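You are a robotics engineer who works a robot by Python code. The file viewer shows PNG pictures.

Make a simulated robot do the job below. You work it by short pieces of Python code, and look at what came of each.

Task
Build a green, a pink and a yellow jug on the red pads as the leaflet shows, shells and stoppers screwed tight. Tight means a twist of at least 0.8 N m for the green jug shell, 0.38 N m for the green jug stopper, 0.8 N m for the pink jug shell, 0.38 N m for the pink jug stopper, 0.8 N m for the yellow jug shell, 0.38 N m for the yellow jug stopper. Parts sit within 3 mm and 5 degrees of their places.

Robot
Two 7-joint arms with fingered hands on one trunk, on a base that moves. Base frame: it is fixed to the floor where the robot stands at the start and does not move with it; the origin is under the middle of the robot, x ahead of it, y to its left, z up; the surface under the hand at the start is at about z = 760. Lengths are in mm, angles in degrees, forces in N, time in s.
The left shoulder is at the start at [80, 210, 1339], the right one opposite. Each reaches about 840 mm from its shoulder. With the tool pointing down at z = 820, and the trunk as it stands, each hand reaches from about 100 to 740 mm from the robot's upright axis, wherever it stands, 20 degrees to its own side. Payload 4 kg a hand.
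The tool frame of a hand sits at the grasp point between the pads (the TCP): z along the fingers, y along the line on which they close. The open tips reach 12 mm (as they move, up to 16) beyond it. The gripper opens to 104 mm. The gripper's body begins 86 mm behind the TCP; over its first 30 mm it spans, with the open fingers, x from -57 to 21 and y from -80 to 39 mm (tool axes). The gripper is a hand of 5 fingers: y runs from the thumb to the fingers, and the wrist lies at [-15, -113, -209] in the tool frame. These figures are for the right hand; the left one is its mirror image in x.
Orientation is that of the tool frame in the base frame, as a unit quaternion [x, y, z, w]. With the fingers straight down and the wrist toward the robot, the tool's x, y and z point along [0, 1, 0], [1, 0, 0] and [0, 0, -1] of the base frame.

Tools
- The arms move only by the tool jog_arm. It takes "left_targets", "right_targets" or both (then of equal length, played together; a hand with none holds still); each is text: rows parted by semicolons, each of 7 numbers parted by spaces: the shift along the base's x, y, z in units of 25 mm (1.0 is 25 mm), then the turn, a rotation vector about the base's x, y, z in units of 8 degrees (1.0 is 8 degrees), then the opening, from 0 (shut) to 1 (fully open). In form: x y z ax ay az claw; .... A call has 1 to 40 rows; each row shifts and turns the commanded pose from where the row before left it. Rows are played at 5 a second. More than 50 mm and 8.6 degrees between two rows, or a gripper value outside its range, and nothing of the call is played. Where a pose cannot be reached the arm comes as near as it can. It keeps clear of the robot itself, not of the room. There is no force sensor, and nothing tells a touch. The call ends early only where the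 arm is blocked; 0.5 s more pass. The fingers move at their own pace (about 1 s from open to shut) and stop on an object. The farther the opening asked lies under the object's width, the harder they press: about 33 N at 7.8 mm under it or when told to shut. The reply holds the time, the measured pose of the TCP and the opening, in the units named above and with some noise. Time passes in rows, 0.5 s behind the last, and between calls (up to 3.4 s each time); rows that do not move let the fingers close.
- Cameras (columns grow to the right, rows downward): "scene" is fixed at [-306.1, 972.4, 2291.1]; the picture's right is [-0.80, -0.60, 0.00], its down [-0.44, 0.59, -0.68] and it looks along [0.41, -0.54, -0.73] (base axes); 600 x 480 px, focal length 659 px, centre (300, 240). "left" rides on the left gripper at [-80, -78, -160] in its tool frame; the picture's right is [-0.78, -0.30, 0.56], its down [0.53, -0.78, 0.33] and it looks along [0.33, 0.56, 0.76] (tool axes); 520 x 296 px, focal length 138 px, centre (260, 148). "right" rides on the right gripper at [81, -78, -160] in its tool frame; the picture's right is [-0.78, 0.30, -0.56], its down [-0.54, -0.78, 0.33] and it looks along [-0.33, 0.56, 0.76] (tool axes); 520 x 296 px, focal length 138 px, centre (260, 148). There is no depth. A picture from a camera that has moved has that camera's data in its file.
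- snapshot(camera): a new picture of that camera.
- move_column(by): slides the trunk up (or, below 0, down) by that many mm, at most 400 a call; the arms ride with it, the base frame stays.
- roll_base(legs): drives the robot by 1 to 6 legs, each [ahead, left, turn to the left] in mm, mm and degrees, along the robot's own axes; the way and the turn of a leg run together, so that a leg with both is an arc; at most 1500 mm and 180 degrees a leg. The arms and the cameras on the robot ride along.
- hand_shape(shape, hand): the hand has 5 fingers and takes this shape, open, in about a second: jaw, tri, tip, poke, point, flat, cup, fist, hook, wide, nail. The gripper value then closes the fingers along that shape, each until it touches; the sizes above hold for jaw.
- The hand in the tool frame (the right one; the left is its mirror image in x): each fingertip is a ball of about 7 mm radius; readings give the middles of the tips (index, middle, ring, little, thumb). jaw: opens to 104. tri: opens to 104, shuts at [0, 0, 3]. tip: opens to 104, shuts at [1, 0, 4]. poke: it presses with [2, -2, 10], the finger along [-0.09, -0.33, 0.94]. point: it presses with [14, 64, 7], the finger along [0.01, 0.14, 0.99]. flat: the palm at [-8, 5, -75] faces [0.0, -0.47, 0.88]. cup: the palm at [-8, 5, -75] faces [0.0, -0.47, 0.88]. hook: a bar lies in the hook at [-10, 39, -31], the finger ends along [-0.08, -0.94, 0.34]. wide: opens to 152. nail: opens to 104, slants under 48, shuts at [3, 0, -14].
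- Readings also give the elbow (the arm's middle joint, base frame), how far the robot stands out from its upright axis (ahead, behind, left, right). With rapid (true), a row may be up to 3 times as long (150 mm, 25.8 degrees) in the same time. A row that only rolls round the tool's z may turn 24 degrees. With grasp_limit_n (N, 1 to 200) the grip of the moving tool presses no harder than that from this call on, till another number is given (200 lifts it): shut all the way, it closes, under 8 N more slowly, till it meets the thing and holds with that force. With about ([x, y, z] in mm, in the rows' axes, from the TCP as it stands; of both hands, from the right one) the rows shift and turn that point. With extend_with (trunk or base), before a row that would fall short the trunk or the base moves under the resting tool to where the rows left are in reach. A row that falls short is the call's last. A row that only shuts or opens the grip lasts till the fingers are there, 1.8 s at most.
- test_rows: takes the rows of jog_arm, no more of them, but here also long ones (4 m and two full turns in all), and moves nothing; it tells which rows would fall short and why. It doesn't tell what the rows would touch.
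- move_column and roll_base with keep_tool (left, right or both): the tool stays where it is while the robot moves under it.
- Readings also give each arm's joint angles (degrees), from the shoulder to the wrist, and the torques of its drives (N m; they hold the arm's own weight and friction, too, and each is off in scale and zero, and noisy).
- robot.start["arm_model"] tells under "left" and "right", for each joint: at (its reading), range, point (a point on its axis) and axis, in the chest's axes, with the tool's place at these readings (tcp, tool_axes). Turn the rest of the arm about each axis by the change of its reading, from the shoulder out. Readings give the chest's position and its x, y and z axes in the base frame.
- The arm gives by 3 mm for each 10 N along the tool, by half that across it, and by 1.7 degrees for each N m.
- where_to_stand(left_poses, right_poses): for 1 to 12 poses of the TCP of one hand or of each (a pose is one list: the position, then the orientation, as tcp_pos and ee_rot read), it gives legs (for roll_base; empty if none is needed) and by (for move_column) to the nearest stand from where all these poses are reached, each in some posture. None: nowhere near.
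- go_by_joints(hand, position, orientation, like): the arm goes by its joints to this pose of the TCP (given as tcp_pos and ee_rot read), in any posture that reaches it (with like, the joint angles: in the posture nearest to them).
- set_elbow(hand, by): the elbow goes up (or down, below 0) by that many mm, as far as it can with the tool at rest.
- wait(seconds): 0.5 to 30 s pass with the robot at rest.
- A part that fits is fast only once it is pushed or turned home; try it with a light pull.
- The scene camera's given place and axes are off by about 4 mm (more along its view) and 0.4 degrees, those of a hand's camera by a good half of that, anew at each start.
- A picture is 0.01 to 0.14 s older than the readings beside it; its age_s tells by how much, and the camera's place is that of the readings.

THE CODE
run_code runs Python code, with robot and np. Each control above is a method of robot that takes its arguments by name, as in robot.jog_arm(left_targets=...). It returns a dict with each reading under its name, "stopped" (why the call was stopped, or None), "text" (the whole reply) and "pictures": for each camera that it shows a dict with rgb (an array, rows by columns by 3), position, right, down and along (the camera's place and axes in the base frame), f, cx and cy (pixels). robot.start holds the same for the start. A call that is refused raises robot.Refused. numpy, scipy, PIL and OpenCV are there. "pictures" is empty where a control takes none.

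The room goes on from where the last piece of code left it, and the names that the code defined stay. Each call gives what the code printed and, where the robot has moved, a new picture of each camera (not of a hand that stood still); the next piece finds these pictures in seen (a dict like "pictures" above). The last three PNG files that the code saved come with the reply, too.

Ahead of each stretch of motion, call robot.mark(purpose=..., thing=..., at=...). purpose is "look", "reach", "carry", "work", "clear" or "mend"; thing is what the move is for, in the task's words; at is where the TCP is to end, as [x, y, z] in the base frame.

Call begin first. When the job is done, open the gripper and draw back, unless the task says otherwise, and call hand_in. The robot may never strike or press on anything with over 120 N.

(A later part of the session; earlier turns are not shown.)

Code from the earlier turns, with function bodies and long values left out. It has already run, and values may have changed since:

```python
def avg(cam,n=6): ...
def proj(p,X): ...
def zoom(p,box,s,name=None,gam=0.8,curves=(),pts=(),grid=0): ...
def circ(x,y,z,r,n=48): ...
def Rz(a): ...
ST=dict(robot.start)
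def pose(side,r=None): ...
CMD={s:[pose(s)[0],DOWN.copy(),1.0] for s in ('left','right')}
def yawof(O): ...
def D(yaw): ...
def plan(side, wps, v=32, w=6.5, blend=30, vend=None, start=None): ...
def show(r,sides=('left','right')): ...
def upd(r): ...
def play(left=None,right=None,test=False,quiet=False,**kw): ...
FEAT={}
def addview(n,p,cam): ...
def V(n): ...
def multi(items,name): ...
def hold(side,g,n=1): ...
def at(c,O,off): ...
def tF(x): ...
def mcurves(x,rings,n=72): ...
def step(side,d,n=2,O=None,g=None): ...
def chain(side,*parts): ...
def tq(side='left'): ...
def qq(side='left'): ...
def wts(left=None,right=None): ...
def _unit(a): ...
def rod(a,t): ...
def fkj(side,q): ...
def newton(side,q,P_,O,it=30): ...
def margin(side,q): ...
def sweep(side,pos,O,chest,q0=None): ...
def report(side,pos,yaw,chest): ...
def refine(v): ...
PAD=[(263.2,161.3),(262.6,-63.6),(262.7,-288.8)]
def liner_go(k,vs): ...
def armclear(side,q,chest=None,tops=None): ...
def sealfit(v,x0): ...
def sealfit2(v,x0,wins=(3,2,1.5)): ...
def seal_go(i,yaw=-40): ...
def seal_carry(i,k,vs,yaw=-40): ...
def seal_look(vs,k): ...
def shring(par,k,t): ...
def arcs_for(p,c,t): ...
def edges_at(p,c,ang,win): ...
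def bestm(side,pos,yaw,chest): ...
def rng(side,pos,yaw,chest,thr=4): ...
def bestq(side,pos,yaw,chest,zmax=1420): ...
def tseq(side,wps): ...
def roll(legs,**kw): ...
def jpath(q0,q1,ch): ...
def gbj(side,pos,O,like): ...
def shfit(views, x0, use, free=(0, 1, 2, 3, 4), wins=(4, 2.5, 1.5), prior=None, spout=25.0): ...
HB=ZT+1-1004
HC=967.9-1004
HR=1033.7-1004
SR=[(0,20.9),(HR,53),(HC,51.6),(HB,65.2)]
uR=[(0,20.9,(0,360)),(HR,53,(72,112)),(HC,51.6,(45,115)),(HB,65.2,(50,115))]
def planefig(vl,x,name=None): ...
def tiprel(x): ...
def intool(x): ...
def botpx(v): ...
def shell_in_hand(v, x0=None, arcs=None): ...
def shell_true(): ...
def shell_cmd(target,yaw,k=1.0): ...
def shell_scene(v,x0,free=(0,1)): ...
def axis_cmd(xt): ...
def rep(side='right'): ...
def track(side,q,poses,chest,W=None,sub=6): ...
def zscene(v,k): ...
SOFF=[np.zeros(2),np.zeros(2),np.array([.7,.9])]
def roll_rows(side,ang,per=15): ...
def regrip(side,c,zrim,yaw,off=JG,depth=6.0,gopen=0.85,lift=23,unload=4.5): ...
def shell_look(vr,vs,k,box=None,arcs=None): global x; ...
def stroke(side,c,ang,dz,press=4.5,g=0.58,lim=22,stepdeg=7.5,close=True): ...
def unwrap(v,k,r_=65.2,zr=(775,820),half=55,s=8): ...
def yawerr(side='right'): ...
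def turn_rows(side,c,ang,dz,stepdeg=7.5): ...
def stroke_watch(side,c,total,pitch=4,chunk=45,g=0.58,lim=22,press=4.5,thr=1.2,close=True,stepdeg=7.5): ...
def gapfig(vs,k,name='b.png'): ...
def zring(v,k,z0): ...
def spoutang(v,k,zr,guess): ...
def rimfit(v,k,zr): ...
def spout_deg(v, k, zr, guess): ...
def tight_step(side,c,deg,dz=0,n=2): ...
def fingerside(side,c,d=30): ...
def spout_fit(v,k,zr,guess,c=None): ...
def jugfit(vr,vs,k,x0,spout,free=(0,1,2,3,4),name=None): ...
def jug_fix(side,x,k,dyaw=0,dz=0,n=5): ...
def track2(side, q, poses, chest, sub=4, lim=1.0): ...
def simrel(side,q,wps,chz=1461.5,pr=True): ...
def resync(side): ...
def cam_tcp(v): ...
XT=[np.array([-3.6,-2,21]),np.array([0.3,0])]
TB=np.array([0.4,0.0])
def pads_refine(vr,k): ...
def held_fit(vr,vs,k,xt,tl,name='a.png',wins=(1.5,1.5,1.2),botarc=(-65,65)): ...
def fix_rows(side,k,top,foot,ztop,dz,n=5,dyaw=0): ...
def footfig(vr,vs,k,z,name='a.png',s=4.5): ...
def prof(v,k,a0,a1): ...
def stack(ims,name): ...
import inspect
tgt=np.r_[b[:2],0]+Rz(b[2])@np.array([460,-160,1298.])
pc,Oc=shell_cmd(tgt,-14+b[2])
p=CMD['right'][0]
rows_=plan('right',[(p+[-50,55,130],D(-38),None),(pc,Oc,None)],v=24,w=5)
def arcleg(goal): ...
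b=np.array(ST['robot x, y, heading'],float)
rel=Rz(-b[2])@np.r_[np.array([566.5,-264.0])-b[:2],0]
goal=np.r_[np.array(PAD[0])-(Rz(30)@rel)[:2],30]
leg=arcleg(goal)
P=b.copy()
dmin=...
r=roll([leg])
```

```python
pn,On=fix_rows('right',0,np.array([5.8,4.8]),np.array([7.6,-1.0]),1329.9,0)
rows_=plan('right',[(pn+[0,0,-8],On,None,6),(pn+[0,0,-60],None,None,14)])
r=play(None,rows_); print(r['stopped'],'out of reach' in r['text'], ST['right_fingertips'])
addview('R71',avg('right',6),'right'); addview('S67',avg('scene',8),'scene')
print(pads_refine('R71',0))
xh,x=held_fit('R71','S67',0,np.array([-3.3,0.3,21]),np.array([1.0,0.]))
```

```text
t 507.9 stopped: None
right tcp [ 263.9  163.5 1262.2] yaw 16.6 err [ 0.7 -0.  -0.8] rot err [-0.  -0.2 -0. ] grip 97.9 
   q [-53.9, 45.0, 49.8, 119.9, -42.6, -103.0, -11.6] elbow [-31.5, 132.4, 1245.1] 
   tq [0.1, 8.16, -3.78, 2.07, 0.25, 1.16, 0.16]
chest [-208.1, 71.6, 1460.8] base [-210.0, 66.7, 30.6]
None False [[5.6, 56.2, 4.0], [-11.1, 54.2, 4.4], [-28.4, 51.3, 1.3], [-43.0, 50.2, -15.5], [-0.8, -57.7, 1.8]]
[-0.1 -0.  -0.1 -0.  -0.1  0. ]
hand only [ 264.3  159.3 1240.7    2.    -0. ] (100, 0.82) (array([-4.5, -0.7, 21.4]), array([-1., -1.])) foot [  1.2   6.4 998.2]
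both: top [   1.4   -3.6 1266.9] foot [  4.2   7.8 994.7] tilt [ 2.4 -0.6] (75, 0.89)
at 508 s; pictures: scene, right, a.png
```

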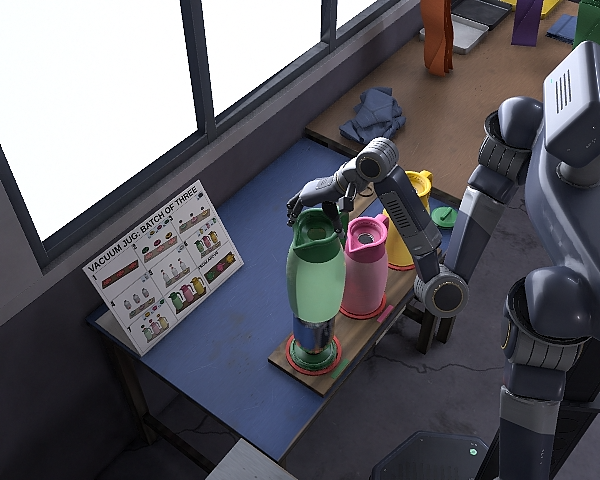

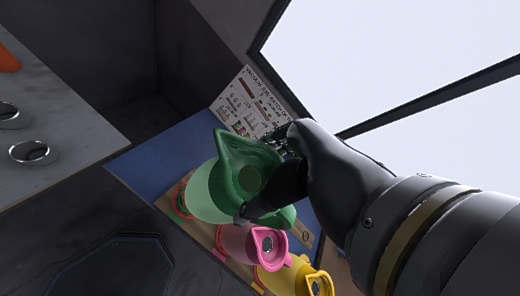

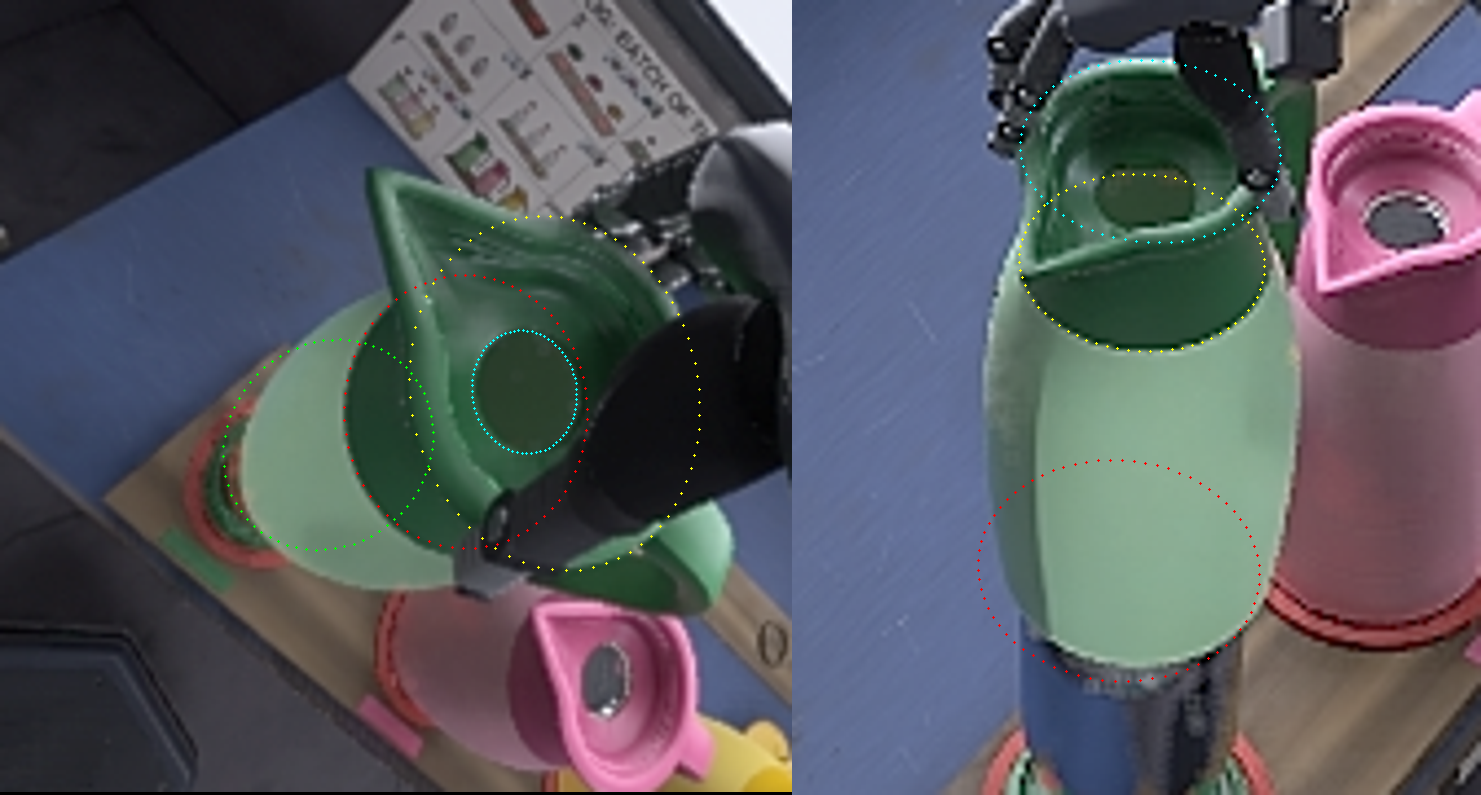

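```python
def both_fit(vr,vs,k,ztop,name='a.png',botarc=(-60,60),tls=(-2,0,2)):
    P_,O_=pose('right'); a=yawof(O_)+50; us=[(z,r_,(a0+a,a1+a)) for z,r_,(a0,a1) in uR]
    s=dict(V(vs)); s['position']=s['position']-np.r_[SOFF[k],0]; b=np.degrees(np.arctan2(*(s['position'][:2]-PAD[k])[::-1]))
    use=[us[1:],[(HC,51.6,(b-65,b+65)),(HB,65.2,(b+botarc[0],b+botarc[1]))]]
    res=[]
    c=(P_+O_@[-3.3,0,0])[:2]
    for rx in tls:
        for ry in tls:
            try:
                x,info=shfit([V(vr),s],np.r_[c,ztop-HR,rx,ry],use,wins=(3,2,1.5,1.2)); res.append((info[0]*(1.6-info[1]),x,info))
            except Exception as e: pass
    res.sort(key=lambda t:-t[0])
    for sc,x,info in res[:3]:
        top=x[:3]+tF(x)@[0,0,HR]; bot=x[:3]+tF(x)@[0,0,HB-1]
        print('top',np.round(top-np.r_[PAD[k],0],1),'foot',np.round(bot-np.r_[PAD[k],0],1),'tilt',np.round(x[3:],2),info)
    x=res[0][1]; u=proj(s,x[:3]-[0,0,110]).astype(int)
    multi([zoom(V(vr),(130,90,310,270),4.4,curves=mcurves(x,SR)),zoom(s,(u[0]-65,u[1]-70,u[0]+65,u[1]+80),5.3,curves=mcurves(x,SR[1:]))],name)
    return x
x=both_fit('R71','S67',0,1269); print(intool(x))
```

```text
top [   0.9   -0.7 1268.4] foot [  3.   -5.1 996. ] tilt [-0.9 -0.4] (81, 0.63)
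top [   1.    -0.7 1268.4] foot [  2.9  -5.1 996. ] tilt [-0.9 -0.4] (81, 0.64)
top [   1.    -0.7 1268.4] foot [  3.   -5.1 996. ] tilt [-0.9 -0.4] (81, 0.64)
(array([-3.8, -0.4, 23.5]), array([ 1.9, -0.5]))
at 508 s; pictures: a.png
```

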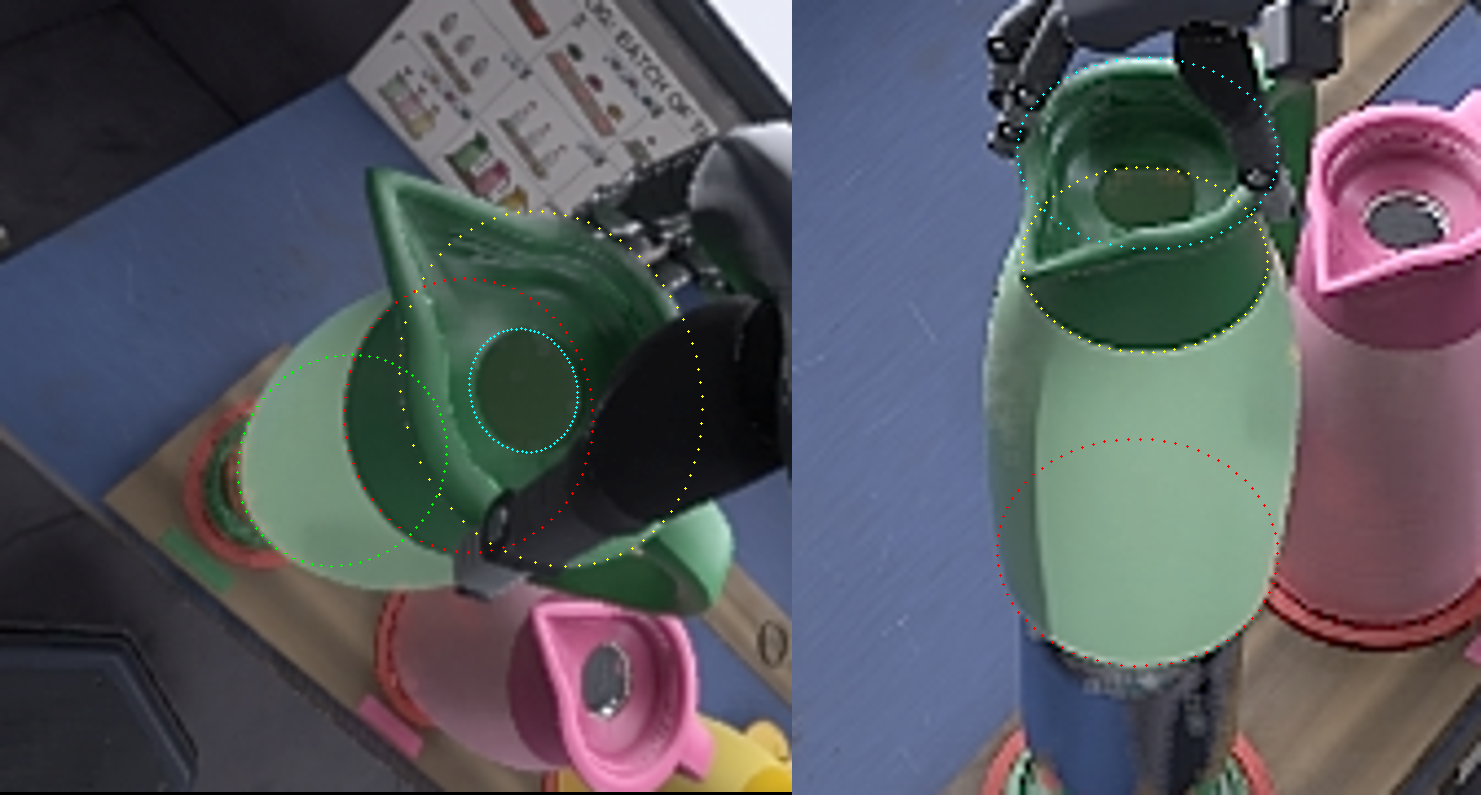

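```python
pn,On=fix_rows('right',0,np.array([0.9,-0.7]),np.array([3.0,-5.1]),1268.4,0)
pn=pn+[-0.7,1.3,0]
rows_=plan('right',[(pn+[0,0,-6],On,None,5),(pn+[0,0,-95],None,None,14)])
r=play(None,rows_); print(r['stopped'],'out of reach' in r['text'], ST['right_fingertips'])
addview('R72',avg('right',6),'right'); addview('S68',avg('scene',8),'scene')
print(pads_refine('R72',0))
x=both_fit('R72','S68',0,1173.5); print(intool(x))
```

```text
t 510.4 stopped: None
right tcp [ 259.6  166.1 1167.2] yaw 16.7 err [-1.9  0.5 -0.9] rot err [ 0.  -0.1  0.1] grip 98.0 
   q [-65.8, 25.9, 63.5, 117.4, -27.9, -89.5, 2.0] elbow [-66.0, 51.2, 1190.2] 
   tq [0.78, 6.33, -3.01, 4.24, -0.03, 1.05, 0.11]
chest [-208.2, 71.4, 1460.9] base [-210.0, 66.7, 30.6]
None False [[5.7, 56.4, 3.6], [-11.1, 54.2, 4.4], [-28.4, 51.3, 1.3], [-43.0, 50.2, -15.5], [-1.3, -58.3, 1.4]]
[-0.  -0.1  0.   0.  -0.   0. ]
top [  -2.7    1.  1173.1] foot [ -2.8  -1.  900.7] tilt [-0.4  0. ] (77, 0.58)
top [  -2.7    1.  1173.1] foot [ -2.8  -1.  900.7] tilt [-0.4  0. ] (77, 0.58)
top [  -2.7    0.9 1173.1] foot [ -2.8  -1.  900.7] tilt [-0.4  0. ] (77, 0.58)
(array([-5. , -0. , 23.7]), array([ 2.4, -0.5]))
at 510 s; pictures: scene, right, a.png
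```

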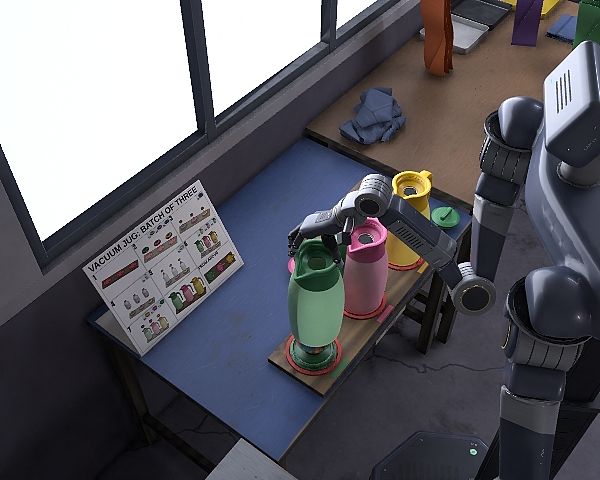

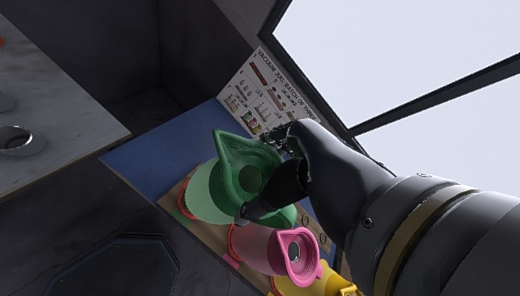

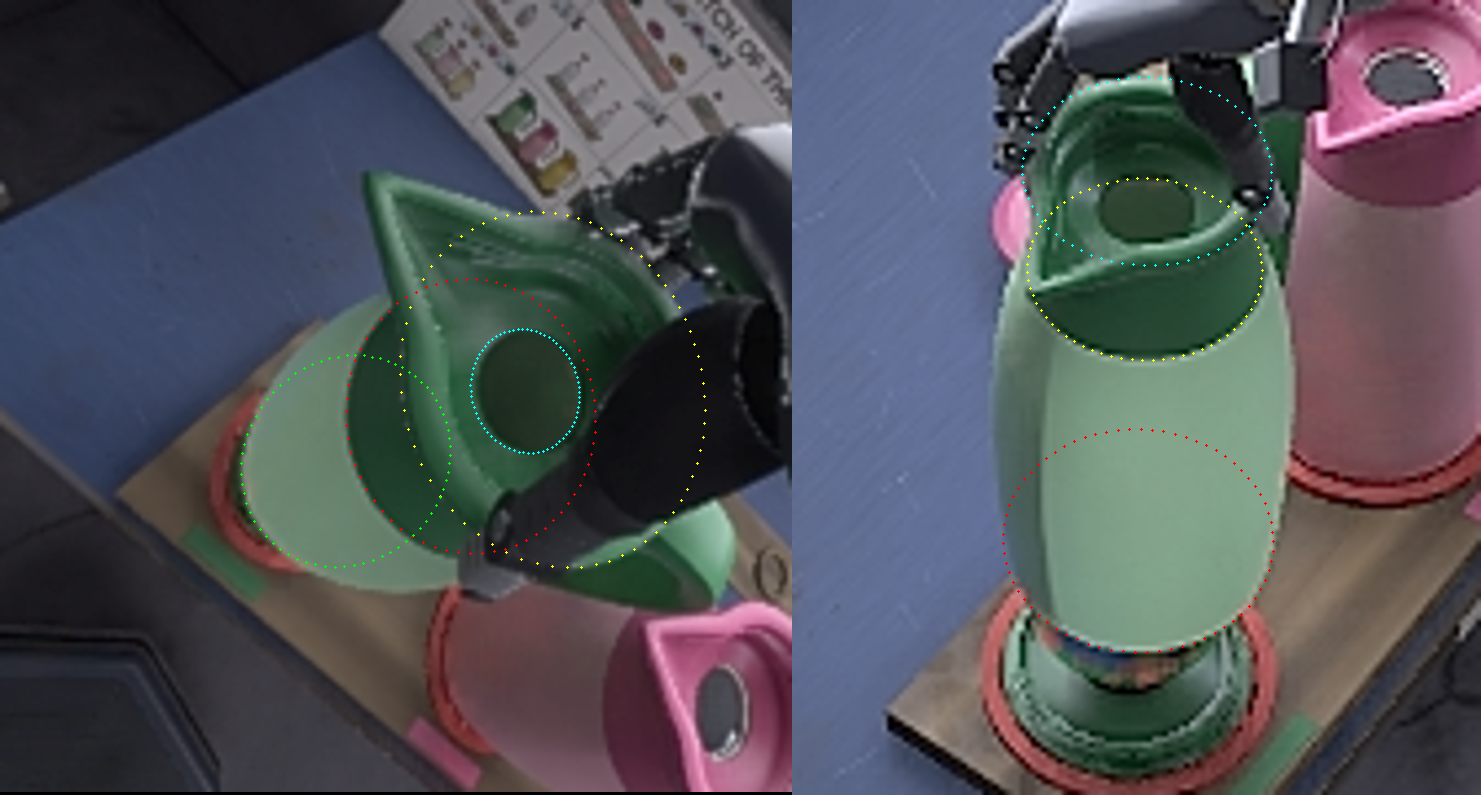

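```python
p=CMD['right'][0]
rows_=plan('right',[(p+[2.0,0.6,-15],None,None,10),(p+[2.0,0.6,-84],None,None,12)])
r=play(None,rows_); print(r['stopped'],'out of reach' in r['text'], ST['right_fingertips'])
addview('R73',avg('right',6),'right'); addview('S69',avg('scene',8),'scene')
print(pads_refine('R73',0))
x=both_fit('R73','S69',0,1089); print(intool(x))
footfig('R73','S69',0,x[2]+HB,'b.png'); t0=tq('right')
```

```text
t 512.7 stopped: None
right tcp [ 263.6  165.3 1083.8] yaw 16.7 err [ 0.1 -0.9 -0.3] rot err [ 0.  -0.1  0.1] grip 98.7 
   q [-78.1, 9.6, 72.0, 109.1, -18.4, -76.4, 16.7] elbow [-66.4, -35.9, 1163.6] 
   tq [-0.11, 2.81, -1.88, 5.27, -0.24, 1.14, 0.2]
chest [-208.1, 71.1, 1461.0] base [-210.0, 66.7, 30.6]
None False [[5.7, 56.4, 3.6], [-11.1, 54.2, 4.4], [-28.4, 51.3, 1.3], [-43.0, 50.2, -15.5], [0.1, -57.4, 2.8]]
[ 0.6 -0.3  0.5  0.1  0.2 -0. ]
top [   0.8    2.  1090.4] foot [ -0.1  -1.6 818. ] tilt [-0.8  0.2] (82, 0.74)
top [   0.9    2.1 1090.4] foot [ -0.3  -1.8 818.1] tilt [-0.8  0.2] (83, 0.76)
top [   0.9    2.1 1090.4] foot [ -0.3  -1.8 818. ] tilt [-0.8  0.2] (83, 0.76)
(array([-3.2, -0.1, 23. ]), array([ 2.7, -0.2]))
at 513 s; pictures: scene, right, a.png, b.png
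```

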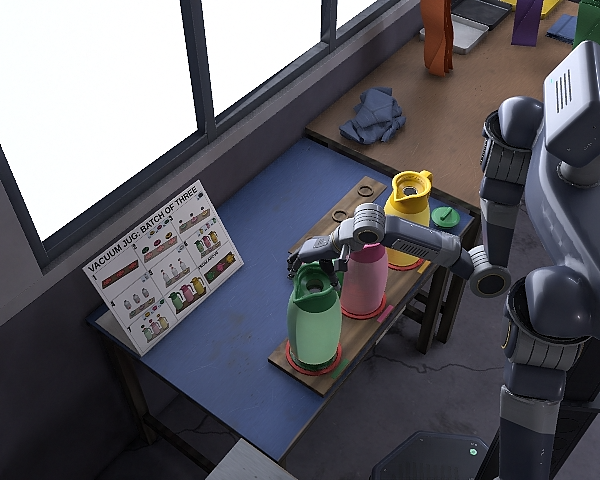

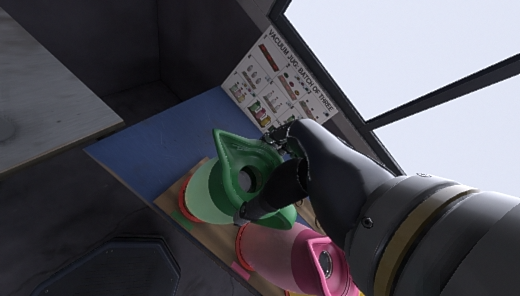

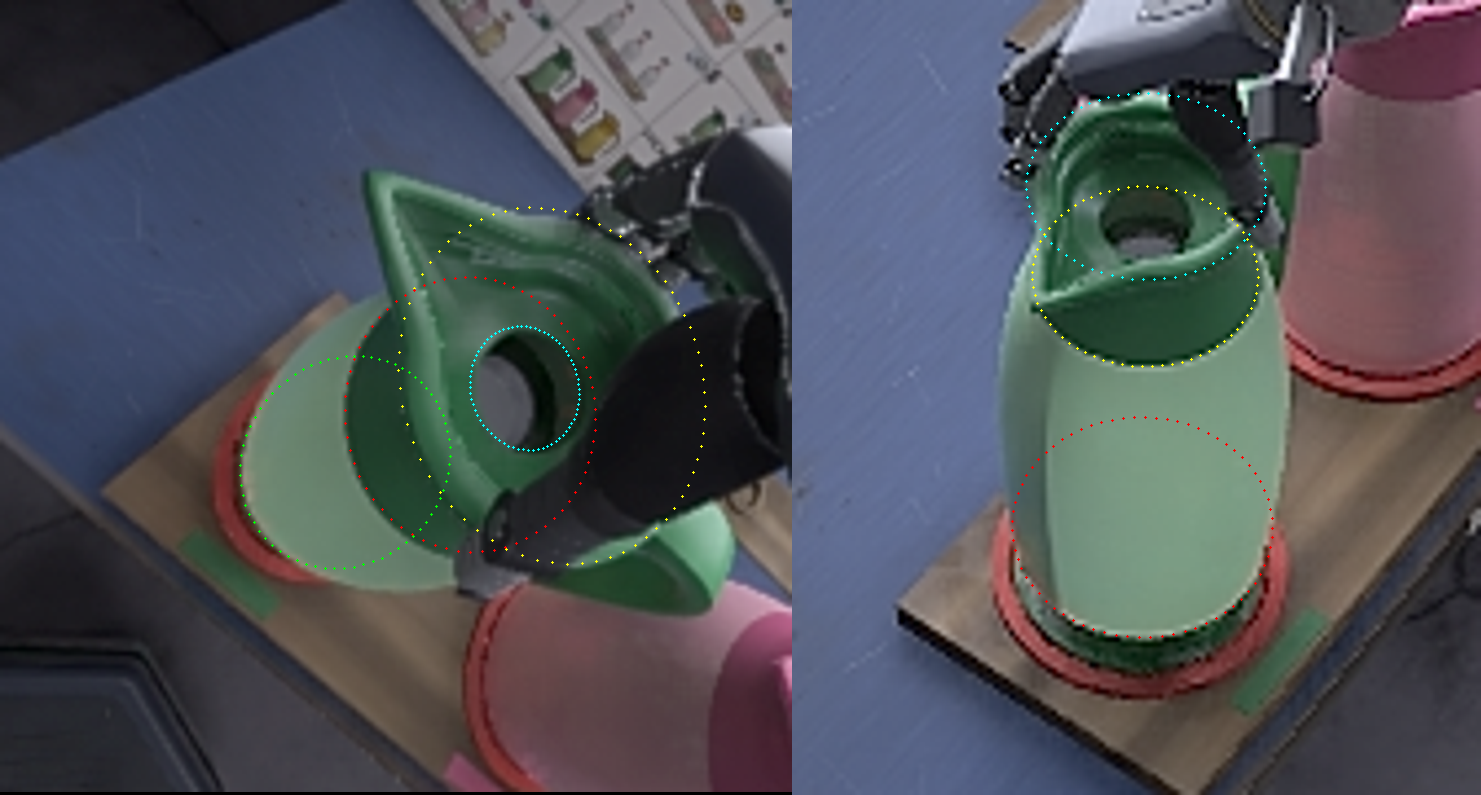

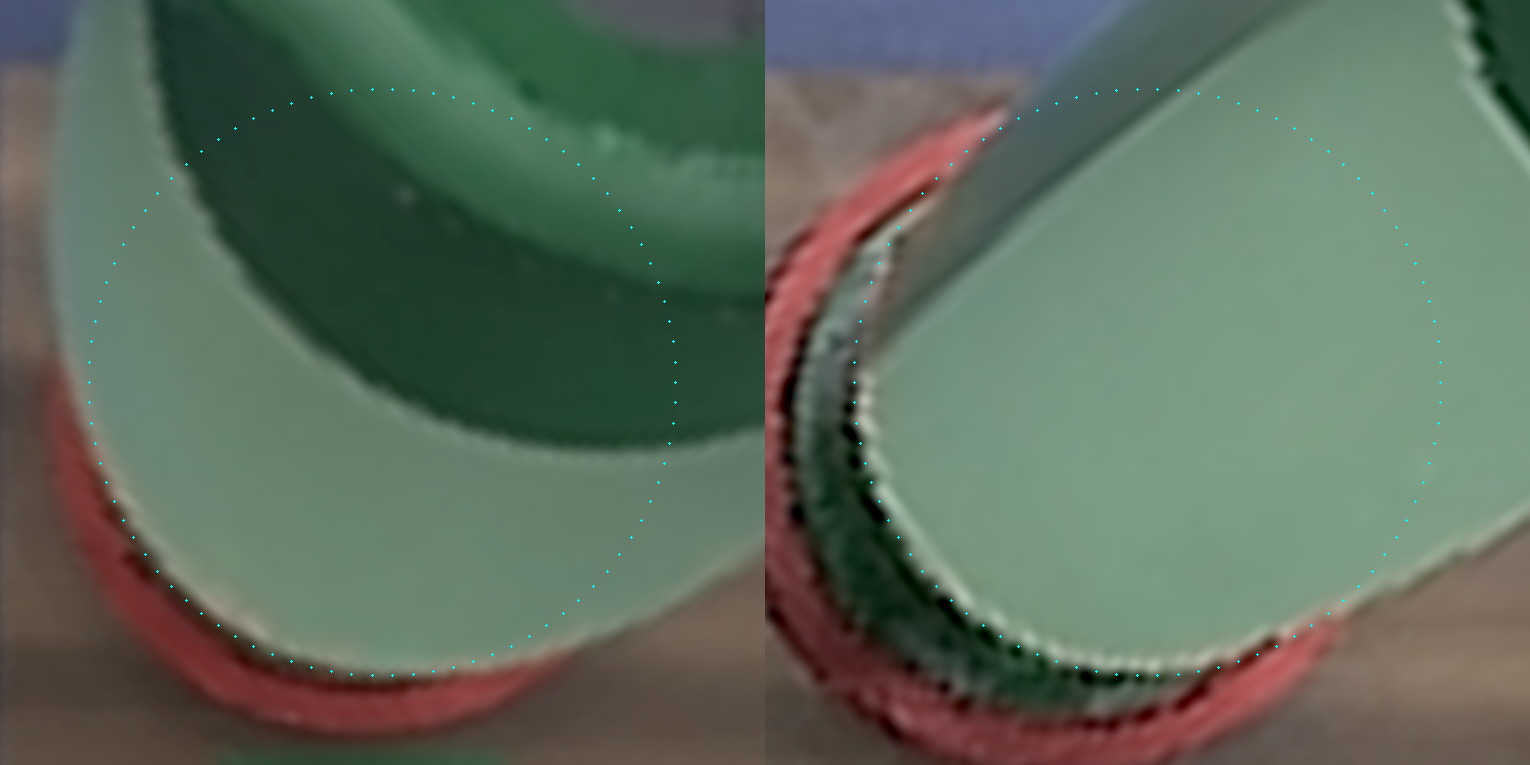

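```python
p=CMD['right'][0]
rows_=chain('right',lambda:step('right',(0,1.0,-7),2),lambda:step('right',(0,0,-9),3),lambda:step('right',(-0.5,-1.5,-4),2))
r=play(None,rows_); rep('right')
addview('R74',avg('right',6),'right'); addview('S70',avg('scene',8),'scene')
print(pads_refine('R74',0))
x=both_fit('R74','S70',0,1074); print(intool(x)); print(zring('S70',0,801))
footfig('R74','S70',0,x[2]+HB,'b.png')
```

```text
t 514.4 stopped: None
right tcp [ 261.   167.2 1071.5] yaw 16.7 err [-2.   1.5  7.4] rot err [ 0.2 -0.4  0.1] grip 98.9 
   q [-80.5, 5.6, 72.2, 107.5, -16.5, -73.9, 21.0] elbow [-58.7, -57.3, 1165.6] 
   tq [0.56, -0.04, 0.12, 1.12, -0.49, -0.47, 0.0]
chest [-210.5, 72.2, 1462.5] base [-210.0, 66.8, 30.6]
F,Tz [ 1.6  2.7 10.7  0. ] yaw err 0.05 tips [[5.7, 56.4, 3.6], [-10.8, 52.4, 4.8], [-26.6, 50.9, 1.4], [-43.0, 50.2, -15.5], [0.1, -57.4, 2.8]] ["right joints allow a turn about the tool's z of: [180.0, -110.0]"]
[-0.4 -0.3 -0.1  0.  -0.1  0. ]
top [  -1.4    3.2 1077.5] foot [  0.6   1.1 805.1] tilt [-0.4 -0.4] (81, 0.6)
top [  -1.4    3.2 1077.5] foot [  0.6   1.1 805.1] tilt [-0.4 -0.4] (81, 0.61)
top [  -1.4    3.2 1077.5] foot [  0.6   1.1 805.1] tilt [-0.5 -0.4] (81, 0.61)
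(array([-3.9,  0.2, 23.6]), array([ 2.6, -0.6]))
802.3
at 514 s; pictures: scene, right, a.png, b.png
```

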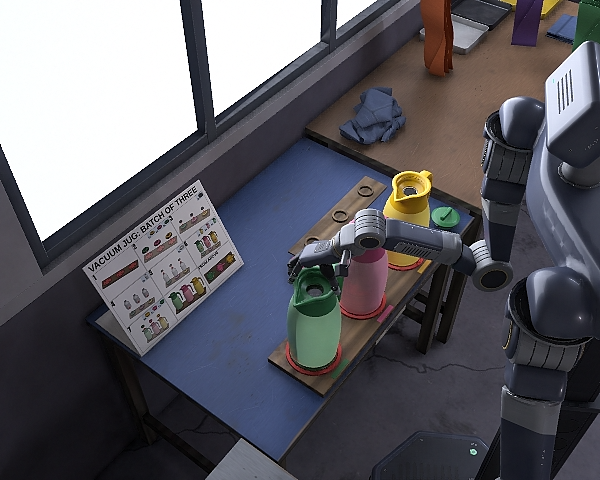

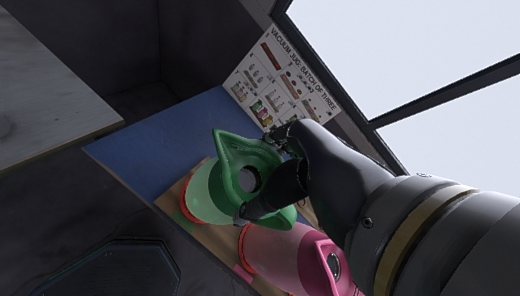

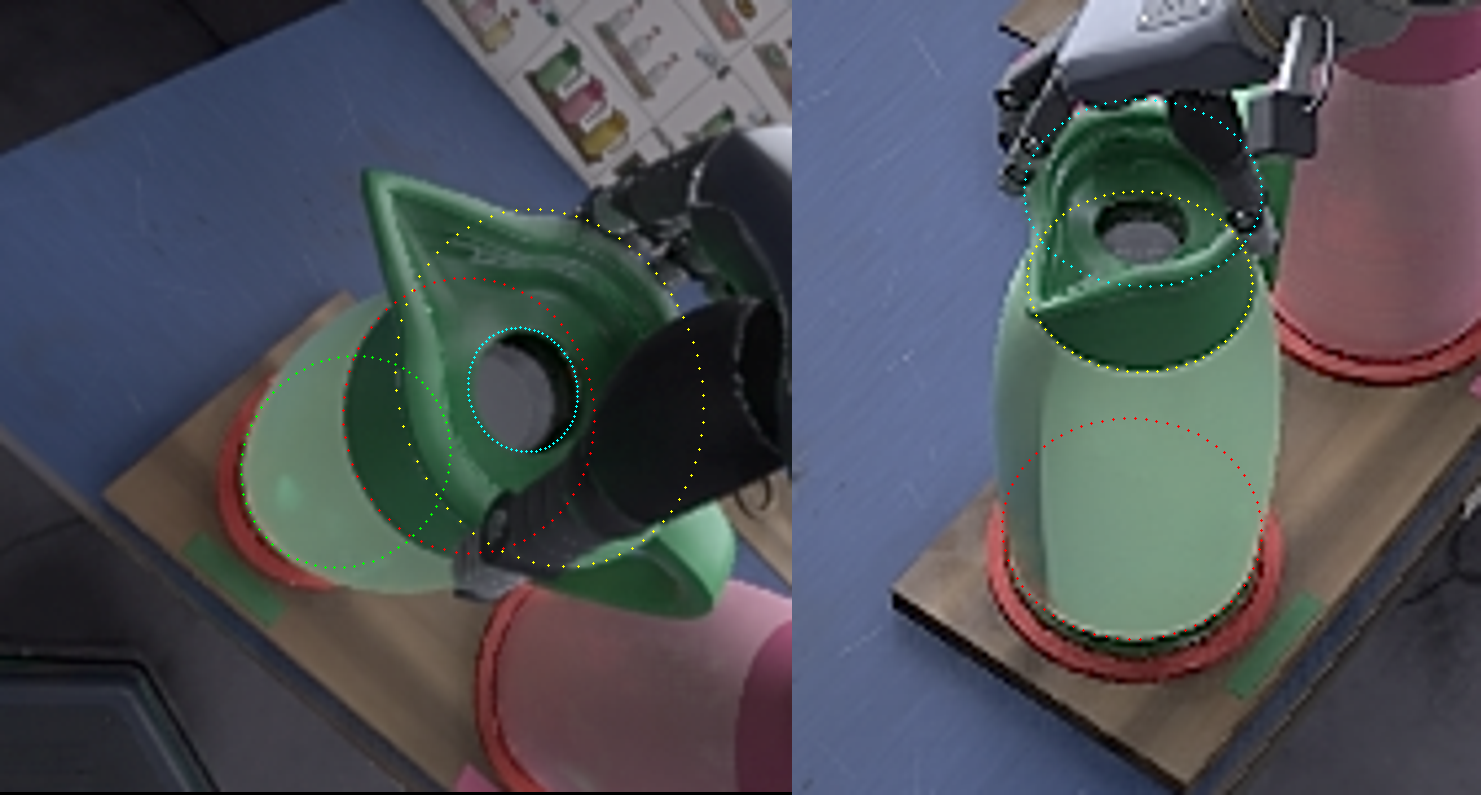

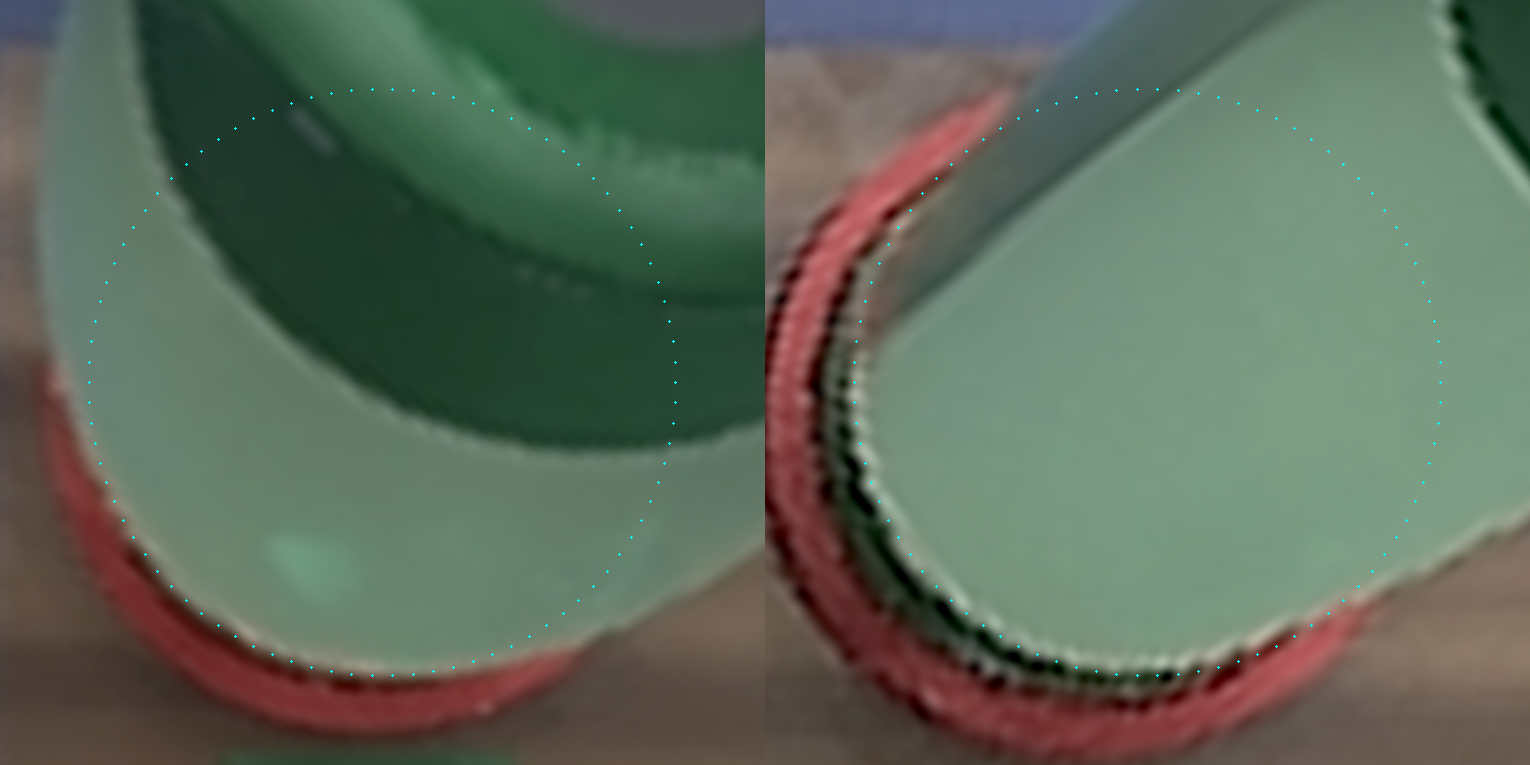

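```python
robot.mark(purpose='work',thing='green jug shell',at=[266,163,1066])
c0=np.array(PAD[0])+[0.3,0.2]
r=stroke('right',c0,-66.7,-0.2,close=False,lim=33)
print(r['stopped'],'out of reach' in r['text'])
addview('S71',avg('scene',8),'scene'); print(zring('S71',0,801))
b=np.array(ST['robot x, y, heading']); rel=Rz(-b[2])@np.r_[c0-b[:2],0]; print(rel)
def relp(y,z): return (at((rel[0],rel[1],z),D(y),(-5,-1.5,0)),y)
q_=simrel('right',qq('right'),[relp(-80,1088),relp(-35,1088),relp(10,1088),relp(55,1088),relp(100,1088),relp(100,1066),relp(55,1066),relp(10,1066),relp(-35,1066),relp(-80,1066)])
```

```text
t 516.7 stopped: None
right tcp [ 267.8  165.7 1070.2] yaw -49.5 err [0.6 2.1 6.3] rot err [ 0.  -0.7  0.6] grip 98.9 
   q [-69.7, 36.2, 68.9, 86.1, -69.5, -89.0, 77.8] elbow [-86.3, 98.3, 1216.8] 
   tq [0.58, 4.79, -0.75, 0.27, 0.2, -0.78, 0.04]
chest [-209.7, 72.0, 1462.7] base [-210.0, 66.7, 30.6]
F,Tz [ 5.7 -2.4  7.6  0.2] yaw err 0.57 tips [[5.7, 56.4, 3.6], [-10.8, 52.4, 4.8], [-27.2, 49.8, 1.4], [-43.0, 50.2, -15.5], [0.1, -57.4, 2.8]] ["right joints allow a turn about the tool's z of: [110.0, -120.0]"]
None False
801.9
[ 455.8 -159.4    0. ]
[ 461 -160 1088] -80 [-67  40  67  85 -73 -92  75] el [ 135  -33 1226] err 0.0
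[ 460 -156 1088] -35 [-78  21  70 103 -43 -80  36] el [  82 -109 1179] err 0.0
[ 456 -154 1088] 10 [-69  10  70 109  -1 -76 -14] el [  79 -162 1165] err 0.0
[ 453 -155 1088] 55 [ -40   23   61   98   16 -100  -72] el [ 154 -127 1183] err 0.0
[ 451 -159 1088] 100 [  10   29   -4   78   41 -114  -93] el [ 206 -235 1190] err 0.0
[ 451 -159 1066] 100 [  11   28   -4   75   40 -111  -95] el [ 200 -235 1187] err 0.0
[ 453 -155 1066] 55 [  7  12   2  96  32 -89 -58] el [ 123 -215 1164] err 0.0
[ 456 -154 1066] 10 [ -2   2  -3 106   3 -72  -5] el [  70 -212 1161] err 0.0
[ 460 -156 1066] -35 [-12   8 -10 101 -29 -87  53] el [ 101 -210 1162] err 0.0
[ 461 -160 1066] -80 [ -20   23   -7   82  -36 -112   94] el [ 173 -180 1178] err 0.0
at 517 s; pictures: scene, right
```

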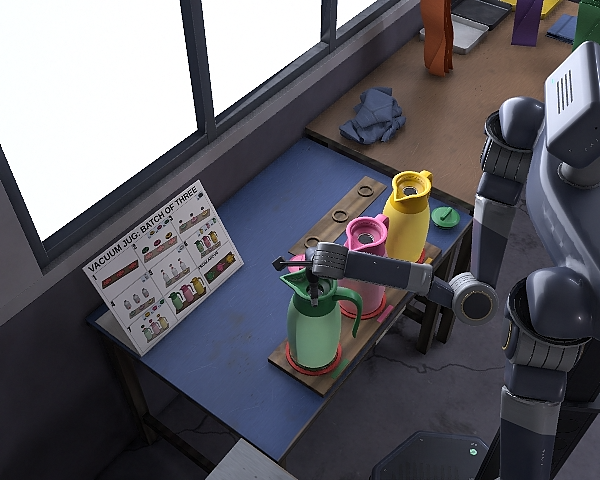

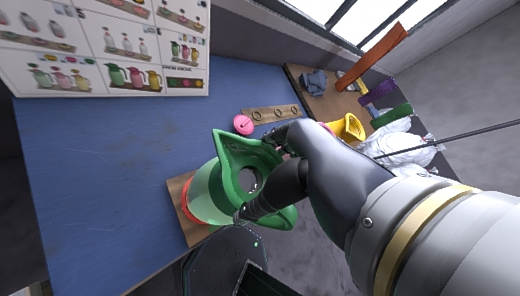

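```python
zr=1074.0
g=at((*PAD[0],zr-5),D(130),(-5,-1.5,0))
r=play(None,chain('right',lambda:step('right',(0,0,6),1),lambda:hold('right',0.85,1),
      lambda:step('right',np.r_[(g-CMD['right'][0])[:2]*.5,zr-5+23-CMD['right'][0][2]],3,O=D(-50))))
r=upd(robot.set_elbow(hand='right',by=-45)); show(r,('right',)); rep('right')
rows_=chain('right',lambda:roll_rows('right',180),lambda:step('right',g-CMD['right'][0],3))
r=play(None,rows_,test=True)
q_=simrel('right',qq('right'),[relp(-80,1092),relp(-35,1092),relp(10,1092),relp(55,1092),relp(100,1092),relp(100,1066),relp(55,1066),relp(10,1066),relp(-35,1066),relp(-80,1066)])
```

```text
t 519.8 stopped: None
right tcp [ 262.2  160.1 1092. ] yaw -50.1 err [-0.6 -1.3  0. ] rot err [-0.2 -0.5 -0.1] grip 128.7 
   q [-68.8, 38.3, 67.0, 87.5, -72.3, -93.1, 74.7] elbow [-82.4, 103.8, 1220.4] 
   tq [0.05, 7.09, -3.89, 3.24, -0.88, 0.38, 0.22]
chest [-208.9, 72.0, 1461.6] base [-210.0, 66.7, 30.6]
t 521.2 stopped: None
right tcp [ 264.4  161.3 1092.2] yaw -50.1 err [ 1.6 -0.1  0.2] rot err [-0.3 -0.5 -0.1] grip 128.7 
   q [-48.2, 25.6, 31.8, 87.5, -53.4, -107.9, 82.4] elbow [-22.3, 46.4, 1182.5] 
   tq [-0.14, 8.35, -1.9, 3.78, -0.78, 0.32, 0.16]
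chest [-208.2, 71.7, 1462.7] base [-210.0, 66.7, 30.6]
F,Tz [ 2.9 -1.6 -3.9  0.1] yaw err -0.12 tips [[6.1, 71.0, -5.0], [-11.2, 70.6, -3.5], [-27.7, 72.2, -7.5], [-43.7, 67.9, -26.8], [-0.1, -71.8, -4.5]] []
16 rows; every row is in reach
right fingertips at the last pose, as now bent (base frame): [[208.0, 210.0, 1074.0], [221.0, 221.0, 1073.0], [233.0, 232.0, 1076.0], [247.0, 239.0, 1096.0], [304.0, 104.0, 1073.0]]
[ 461 -160 1092] -80 [ -47   27   32   85  -54 -107   82] el [ 155 -113 1188] err 0.0
[ 460 -156 1092] -35 [-47  11  29 104 -34 -88  45] el [ 101 -175 1164] err 0.0
[ 456 -154 1092] 10 [-37   5  34 110   2 -77  -8] el [  81 -196 1161] err 0.0
[ 453 -155 1092] 55 [-23  17  37  99  24 -98 -63] el [ 143 -172 1170] err 0.0
[ 451 -159 1092] 100 [  12   29   -6   78   42 -114  -92] el [ 207 -239 1191] err 0.0
[ 451 -159 1066] 100 [  12   28   -6   75   41 -110  -95] el [ 199 -238 1187] err 0.0
[ 453 -155 1066] 55 [  9  12   0  96  33 -89 -58] el [ 123 -217 1164] err 0.0
[ 456 -154 1066] 10 [  0   2  -5 106   3 -72  -5] el [  70 -212 1161] err 0.0
[ 460 -156 1066] -35 [-10   8 -12 101 -29 -87  53] el [ 102 -211 1162] err 0.0
[ 461 -160 1066] -80 [ -18   23   -9   82  -35 -112   95] el [ 174 -183 1178] err 0.0
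at 521 s; pictures: scene, right
```

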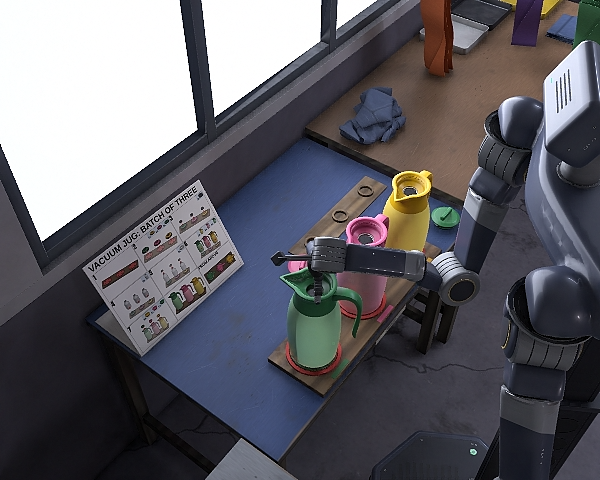

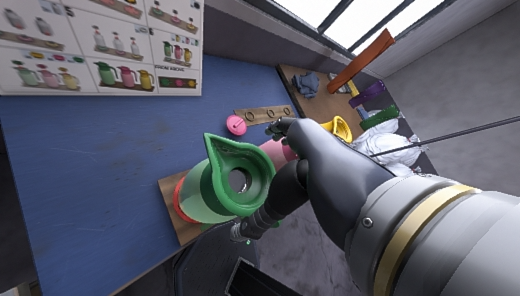

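```python
r=play(None,rows_); t0=tq('right')
if not (r['stopped'] or 'out of reach' in r['text']):
    r=stroke('right',c0,-180,-2.0,g=0.56,lim=28,press=4)
addview('S72',avg('scene',8),'scene'); print(zring('S72',0,800))
```

```text
t 524.9 stopped: None
right tcp [ 257.7  158.3 1068.2] yaw 130.1 err [-0.7 -0.9 -0.8] rot err [-0.1  0.6  0.1] grip 128.7 
   q [8.5, 27.1, 0.9, 76.6, 37.9, -112.4, -96.1] elbow [74.5, -26.6, 1185.6] 
   tq [0.31, 9.46, -0.5, 4.23, 0.8, -0.01, 0.19]
chest [-207.9, 71.4, 1462.6] base [-210.0, 66.7, 30.6]
t 531.4 stopped: None
right tcp [ 269.   165.7 1068.1] yaw -49.8 err [0.4 1.9 5.1] rot err [ 0.5 -0.7  0.2] grip 98.5 
   q [-21.5, 21.8, -3.8, 83.9, -37.2, -111.3, 93.5] elbow [24.9, 1.5, 1177.5] 
   tq [1.18, 4.44, 0.43, 1.88, -0.5, -0.07, 0.27]
chest [-210.0, 72.0, 1461.8] base [-210.0, 66.7, 30.6]
F,Tz [-1.4  7.2  7.   0. ] yaw err 0.24 tips [[5.5, 56.7, 3.3], [-11.1, 54.4, 4.6], [-28.2, 51.5, 1.0], [-42.3, 51.0, -15.6], [-0.6, -58.2, 1.6]] ["right joints allow a turn about the tool's z of: [110.0, -290.0]"]
800.6
at 531 s; pictures: scene, right
```

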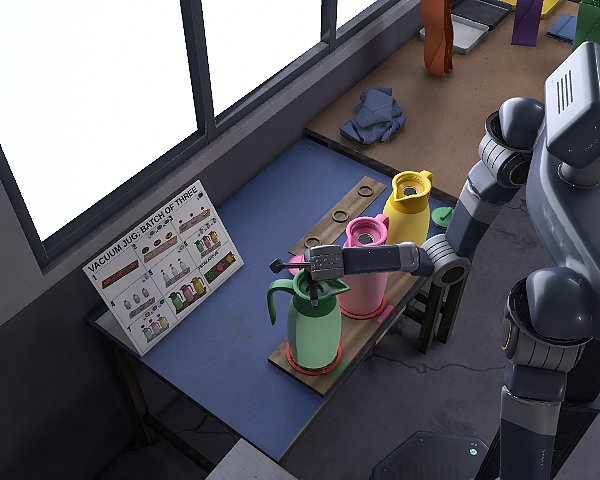

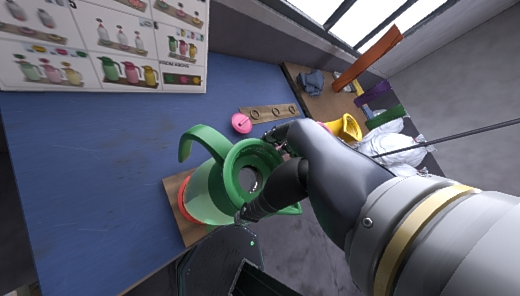

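```python
for zr in (1071.5,1069.5):
    r=play(None,regrip('right',PAD[0],zr,130,off=(-5,-1.5,0),depth=5,unload=5)); t0=tq('right')
    if r['stopped'] or 'out of reach' in r['text']: print(r['text']); break
    r=stroke('right',np.array(PAD[0])+[0,-.3],-180,-2.0,g=0.56,lim=28,press=4)
    if r['stopped'] or 'out of reach' in r['text'] or abs(yawerr('right'))>1: print(r['text']); break
addview('S73',avg('scene',8),'scene'); print(zring('S73',0,796))
```

```text
t 536.8 stopped: None
right tcp [ 259.3  159.9 1067. ] yaw 130.1 err [0.9 0.7 0.5] rot err [0.  0.3 0.1] grip 129.2 
   q [10.5, 27.0, -2.2, 76.7, 39.3, -111.5, -95.6] elbow [79.0, -29.4, 1184.9] 
   tq [0.41, 9.13, -0.16, 3.84, 0.78, 0.1, 0.11]
chest [-209.0, 72.7, 1461.9] base [-210.0, 66.7, 30.6]
t 543.1 stopped: None
right tcp [ 266.9  163.4 1065.7] yaw -49.5 err [-1.1  0.6  5.2] rot err [ 0.1 -1.   0.5] grip 101.1 
   q [-19.2, 21.5, -7.1, 83.8, -36.3, -111.4, 94.4] elbow [28.0, -1.3, 1174.5] 
   tq [1.38, 4.62, 0.26, 0.43, 0.14, 0.09, 0.19]
chest [-210.8, 72.6, 1461.8] base [-210.0, 66.7, 30.6]
F,Tz [-1.9  5.8  9.8  0.1] yaw err 0.49 tips [[6.3, 56.8, 3.1], [-10.0, 53.3, 5.2], [-28.0, 49.6, -0.1], [-43.6, 51.3, -16.5], [-1.9, -58.9, 2.1]] ["right joints allow a turn about the tool's z of: [110.0, -290.0]"]
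t 549.3 stopped: None
right tcp [ 258.5  158.5 1062.9] yaw 129.9 err [ 0.1 -0.7 -1.6] rot err [-0.3  0.  -0.1] grip 128.3 
   q [10.7, 26.7, -2.5, 76.6, 39.1, -111.0, -95.7] elbow [74.2, -29.1, 1186.7] 
   tq [0.29, 8.77, -0.26, 4.3, 0.8, 0.01, 0.19]
chest [-206.8, 71.9, 1462.2] base [-210.0, 66.7, 30.6]
t 555.7 stopped: None
right tcp [ 267.6  165.1 1062.7] yaw -49.8 err [-0.4  2.3  4.2] rot err [ 0.4 -1.   0.2] grip 101.5 
   q [-19.0, 21.5, -7.4, 83.5, -35.9, -111.2, 95.0] elbow [25.2, -2.9, 1176.8] 
   tq [1.33, 4.29, 0.5, 0.57, -0.07, -0.03, 0.22]
chest [-211.3, 72.4, 1461.4] base [-210.0, 66.7, 30.6]
F,Tz [-2.   6.9 10.1 -0. ] yaw err 0.24 tips [[6.2, 58.2, 2.9], [-11.1, 54.1, 3.8], [-27.6, 50.3, 1.2], [-42.7, 50.8, -16.5], [-1.1, -58.0, 2.0]] ["right joints allow a turn about the tool's z of: [110.0, -290.0]"]
795.8
at 556 s; pictures: scene, right
```

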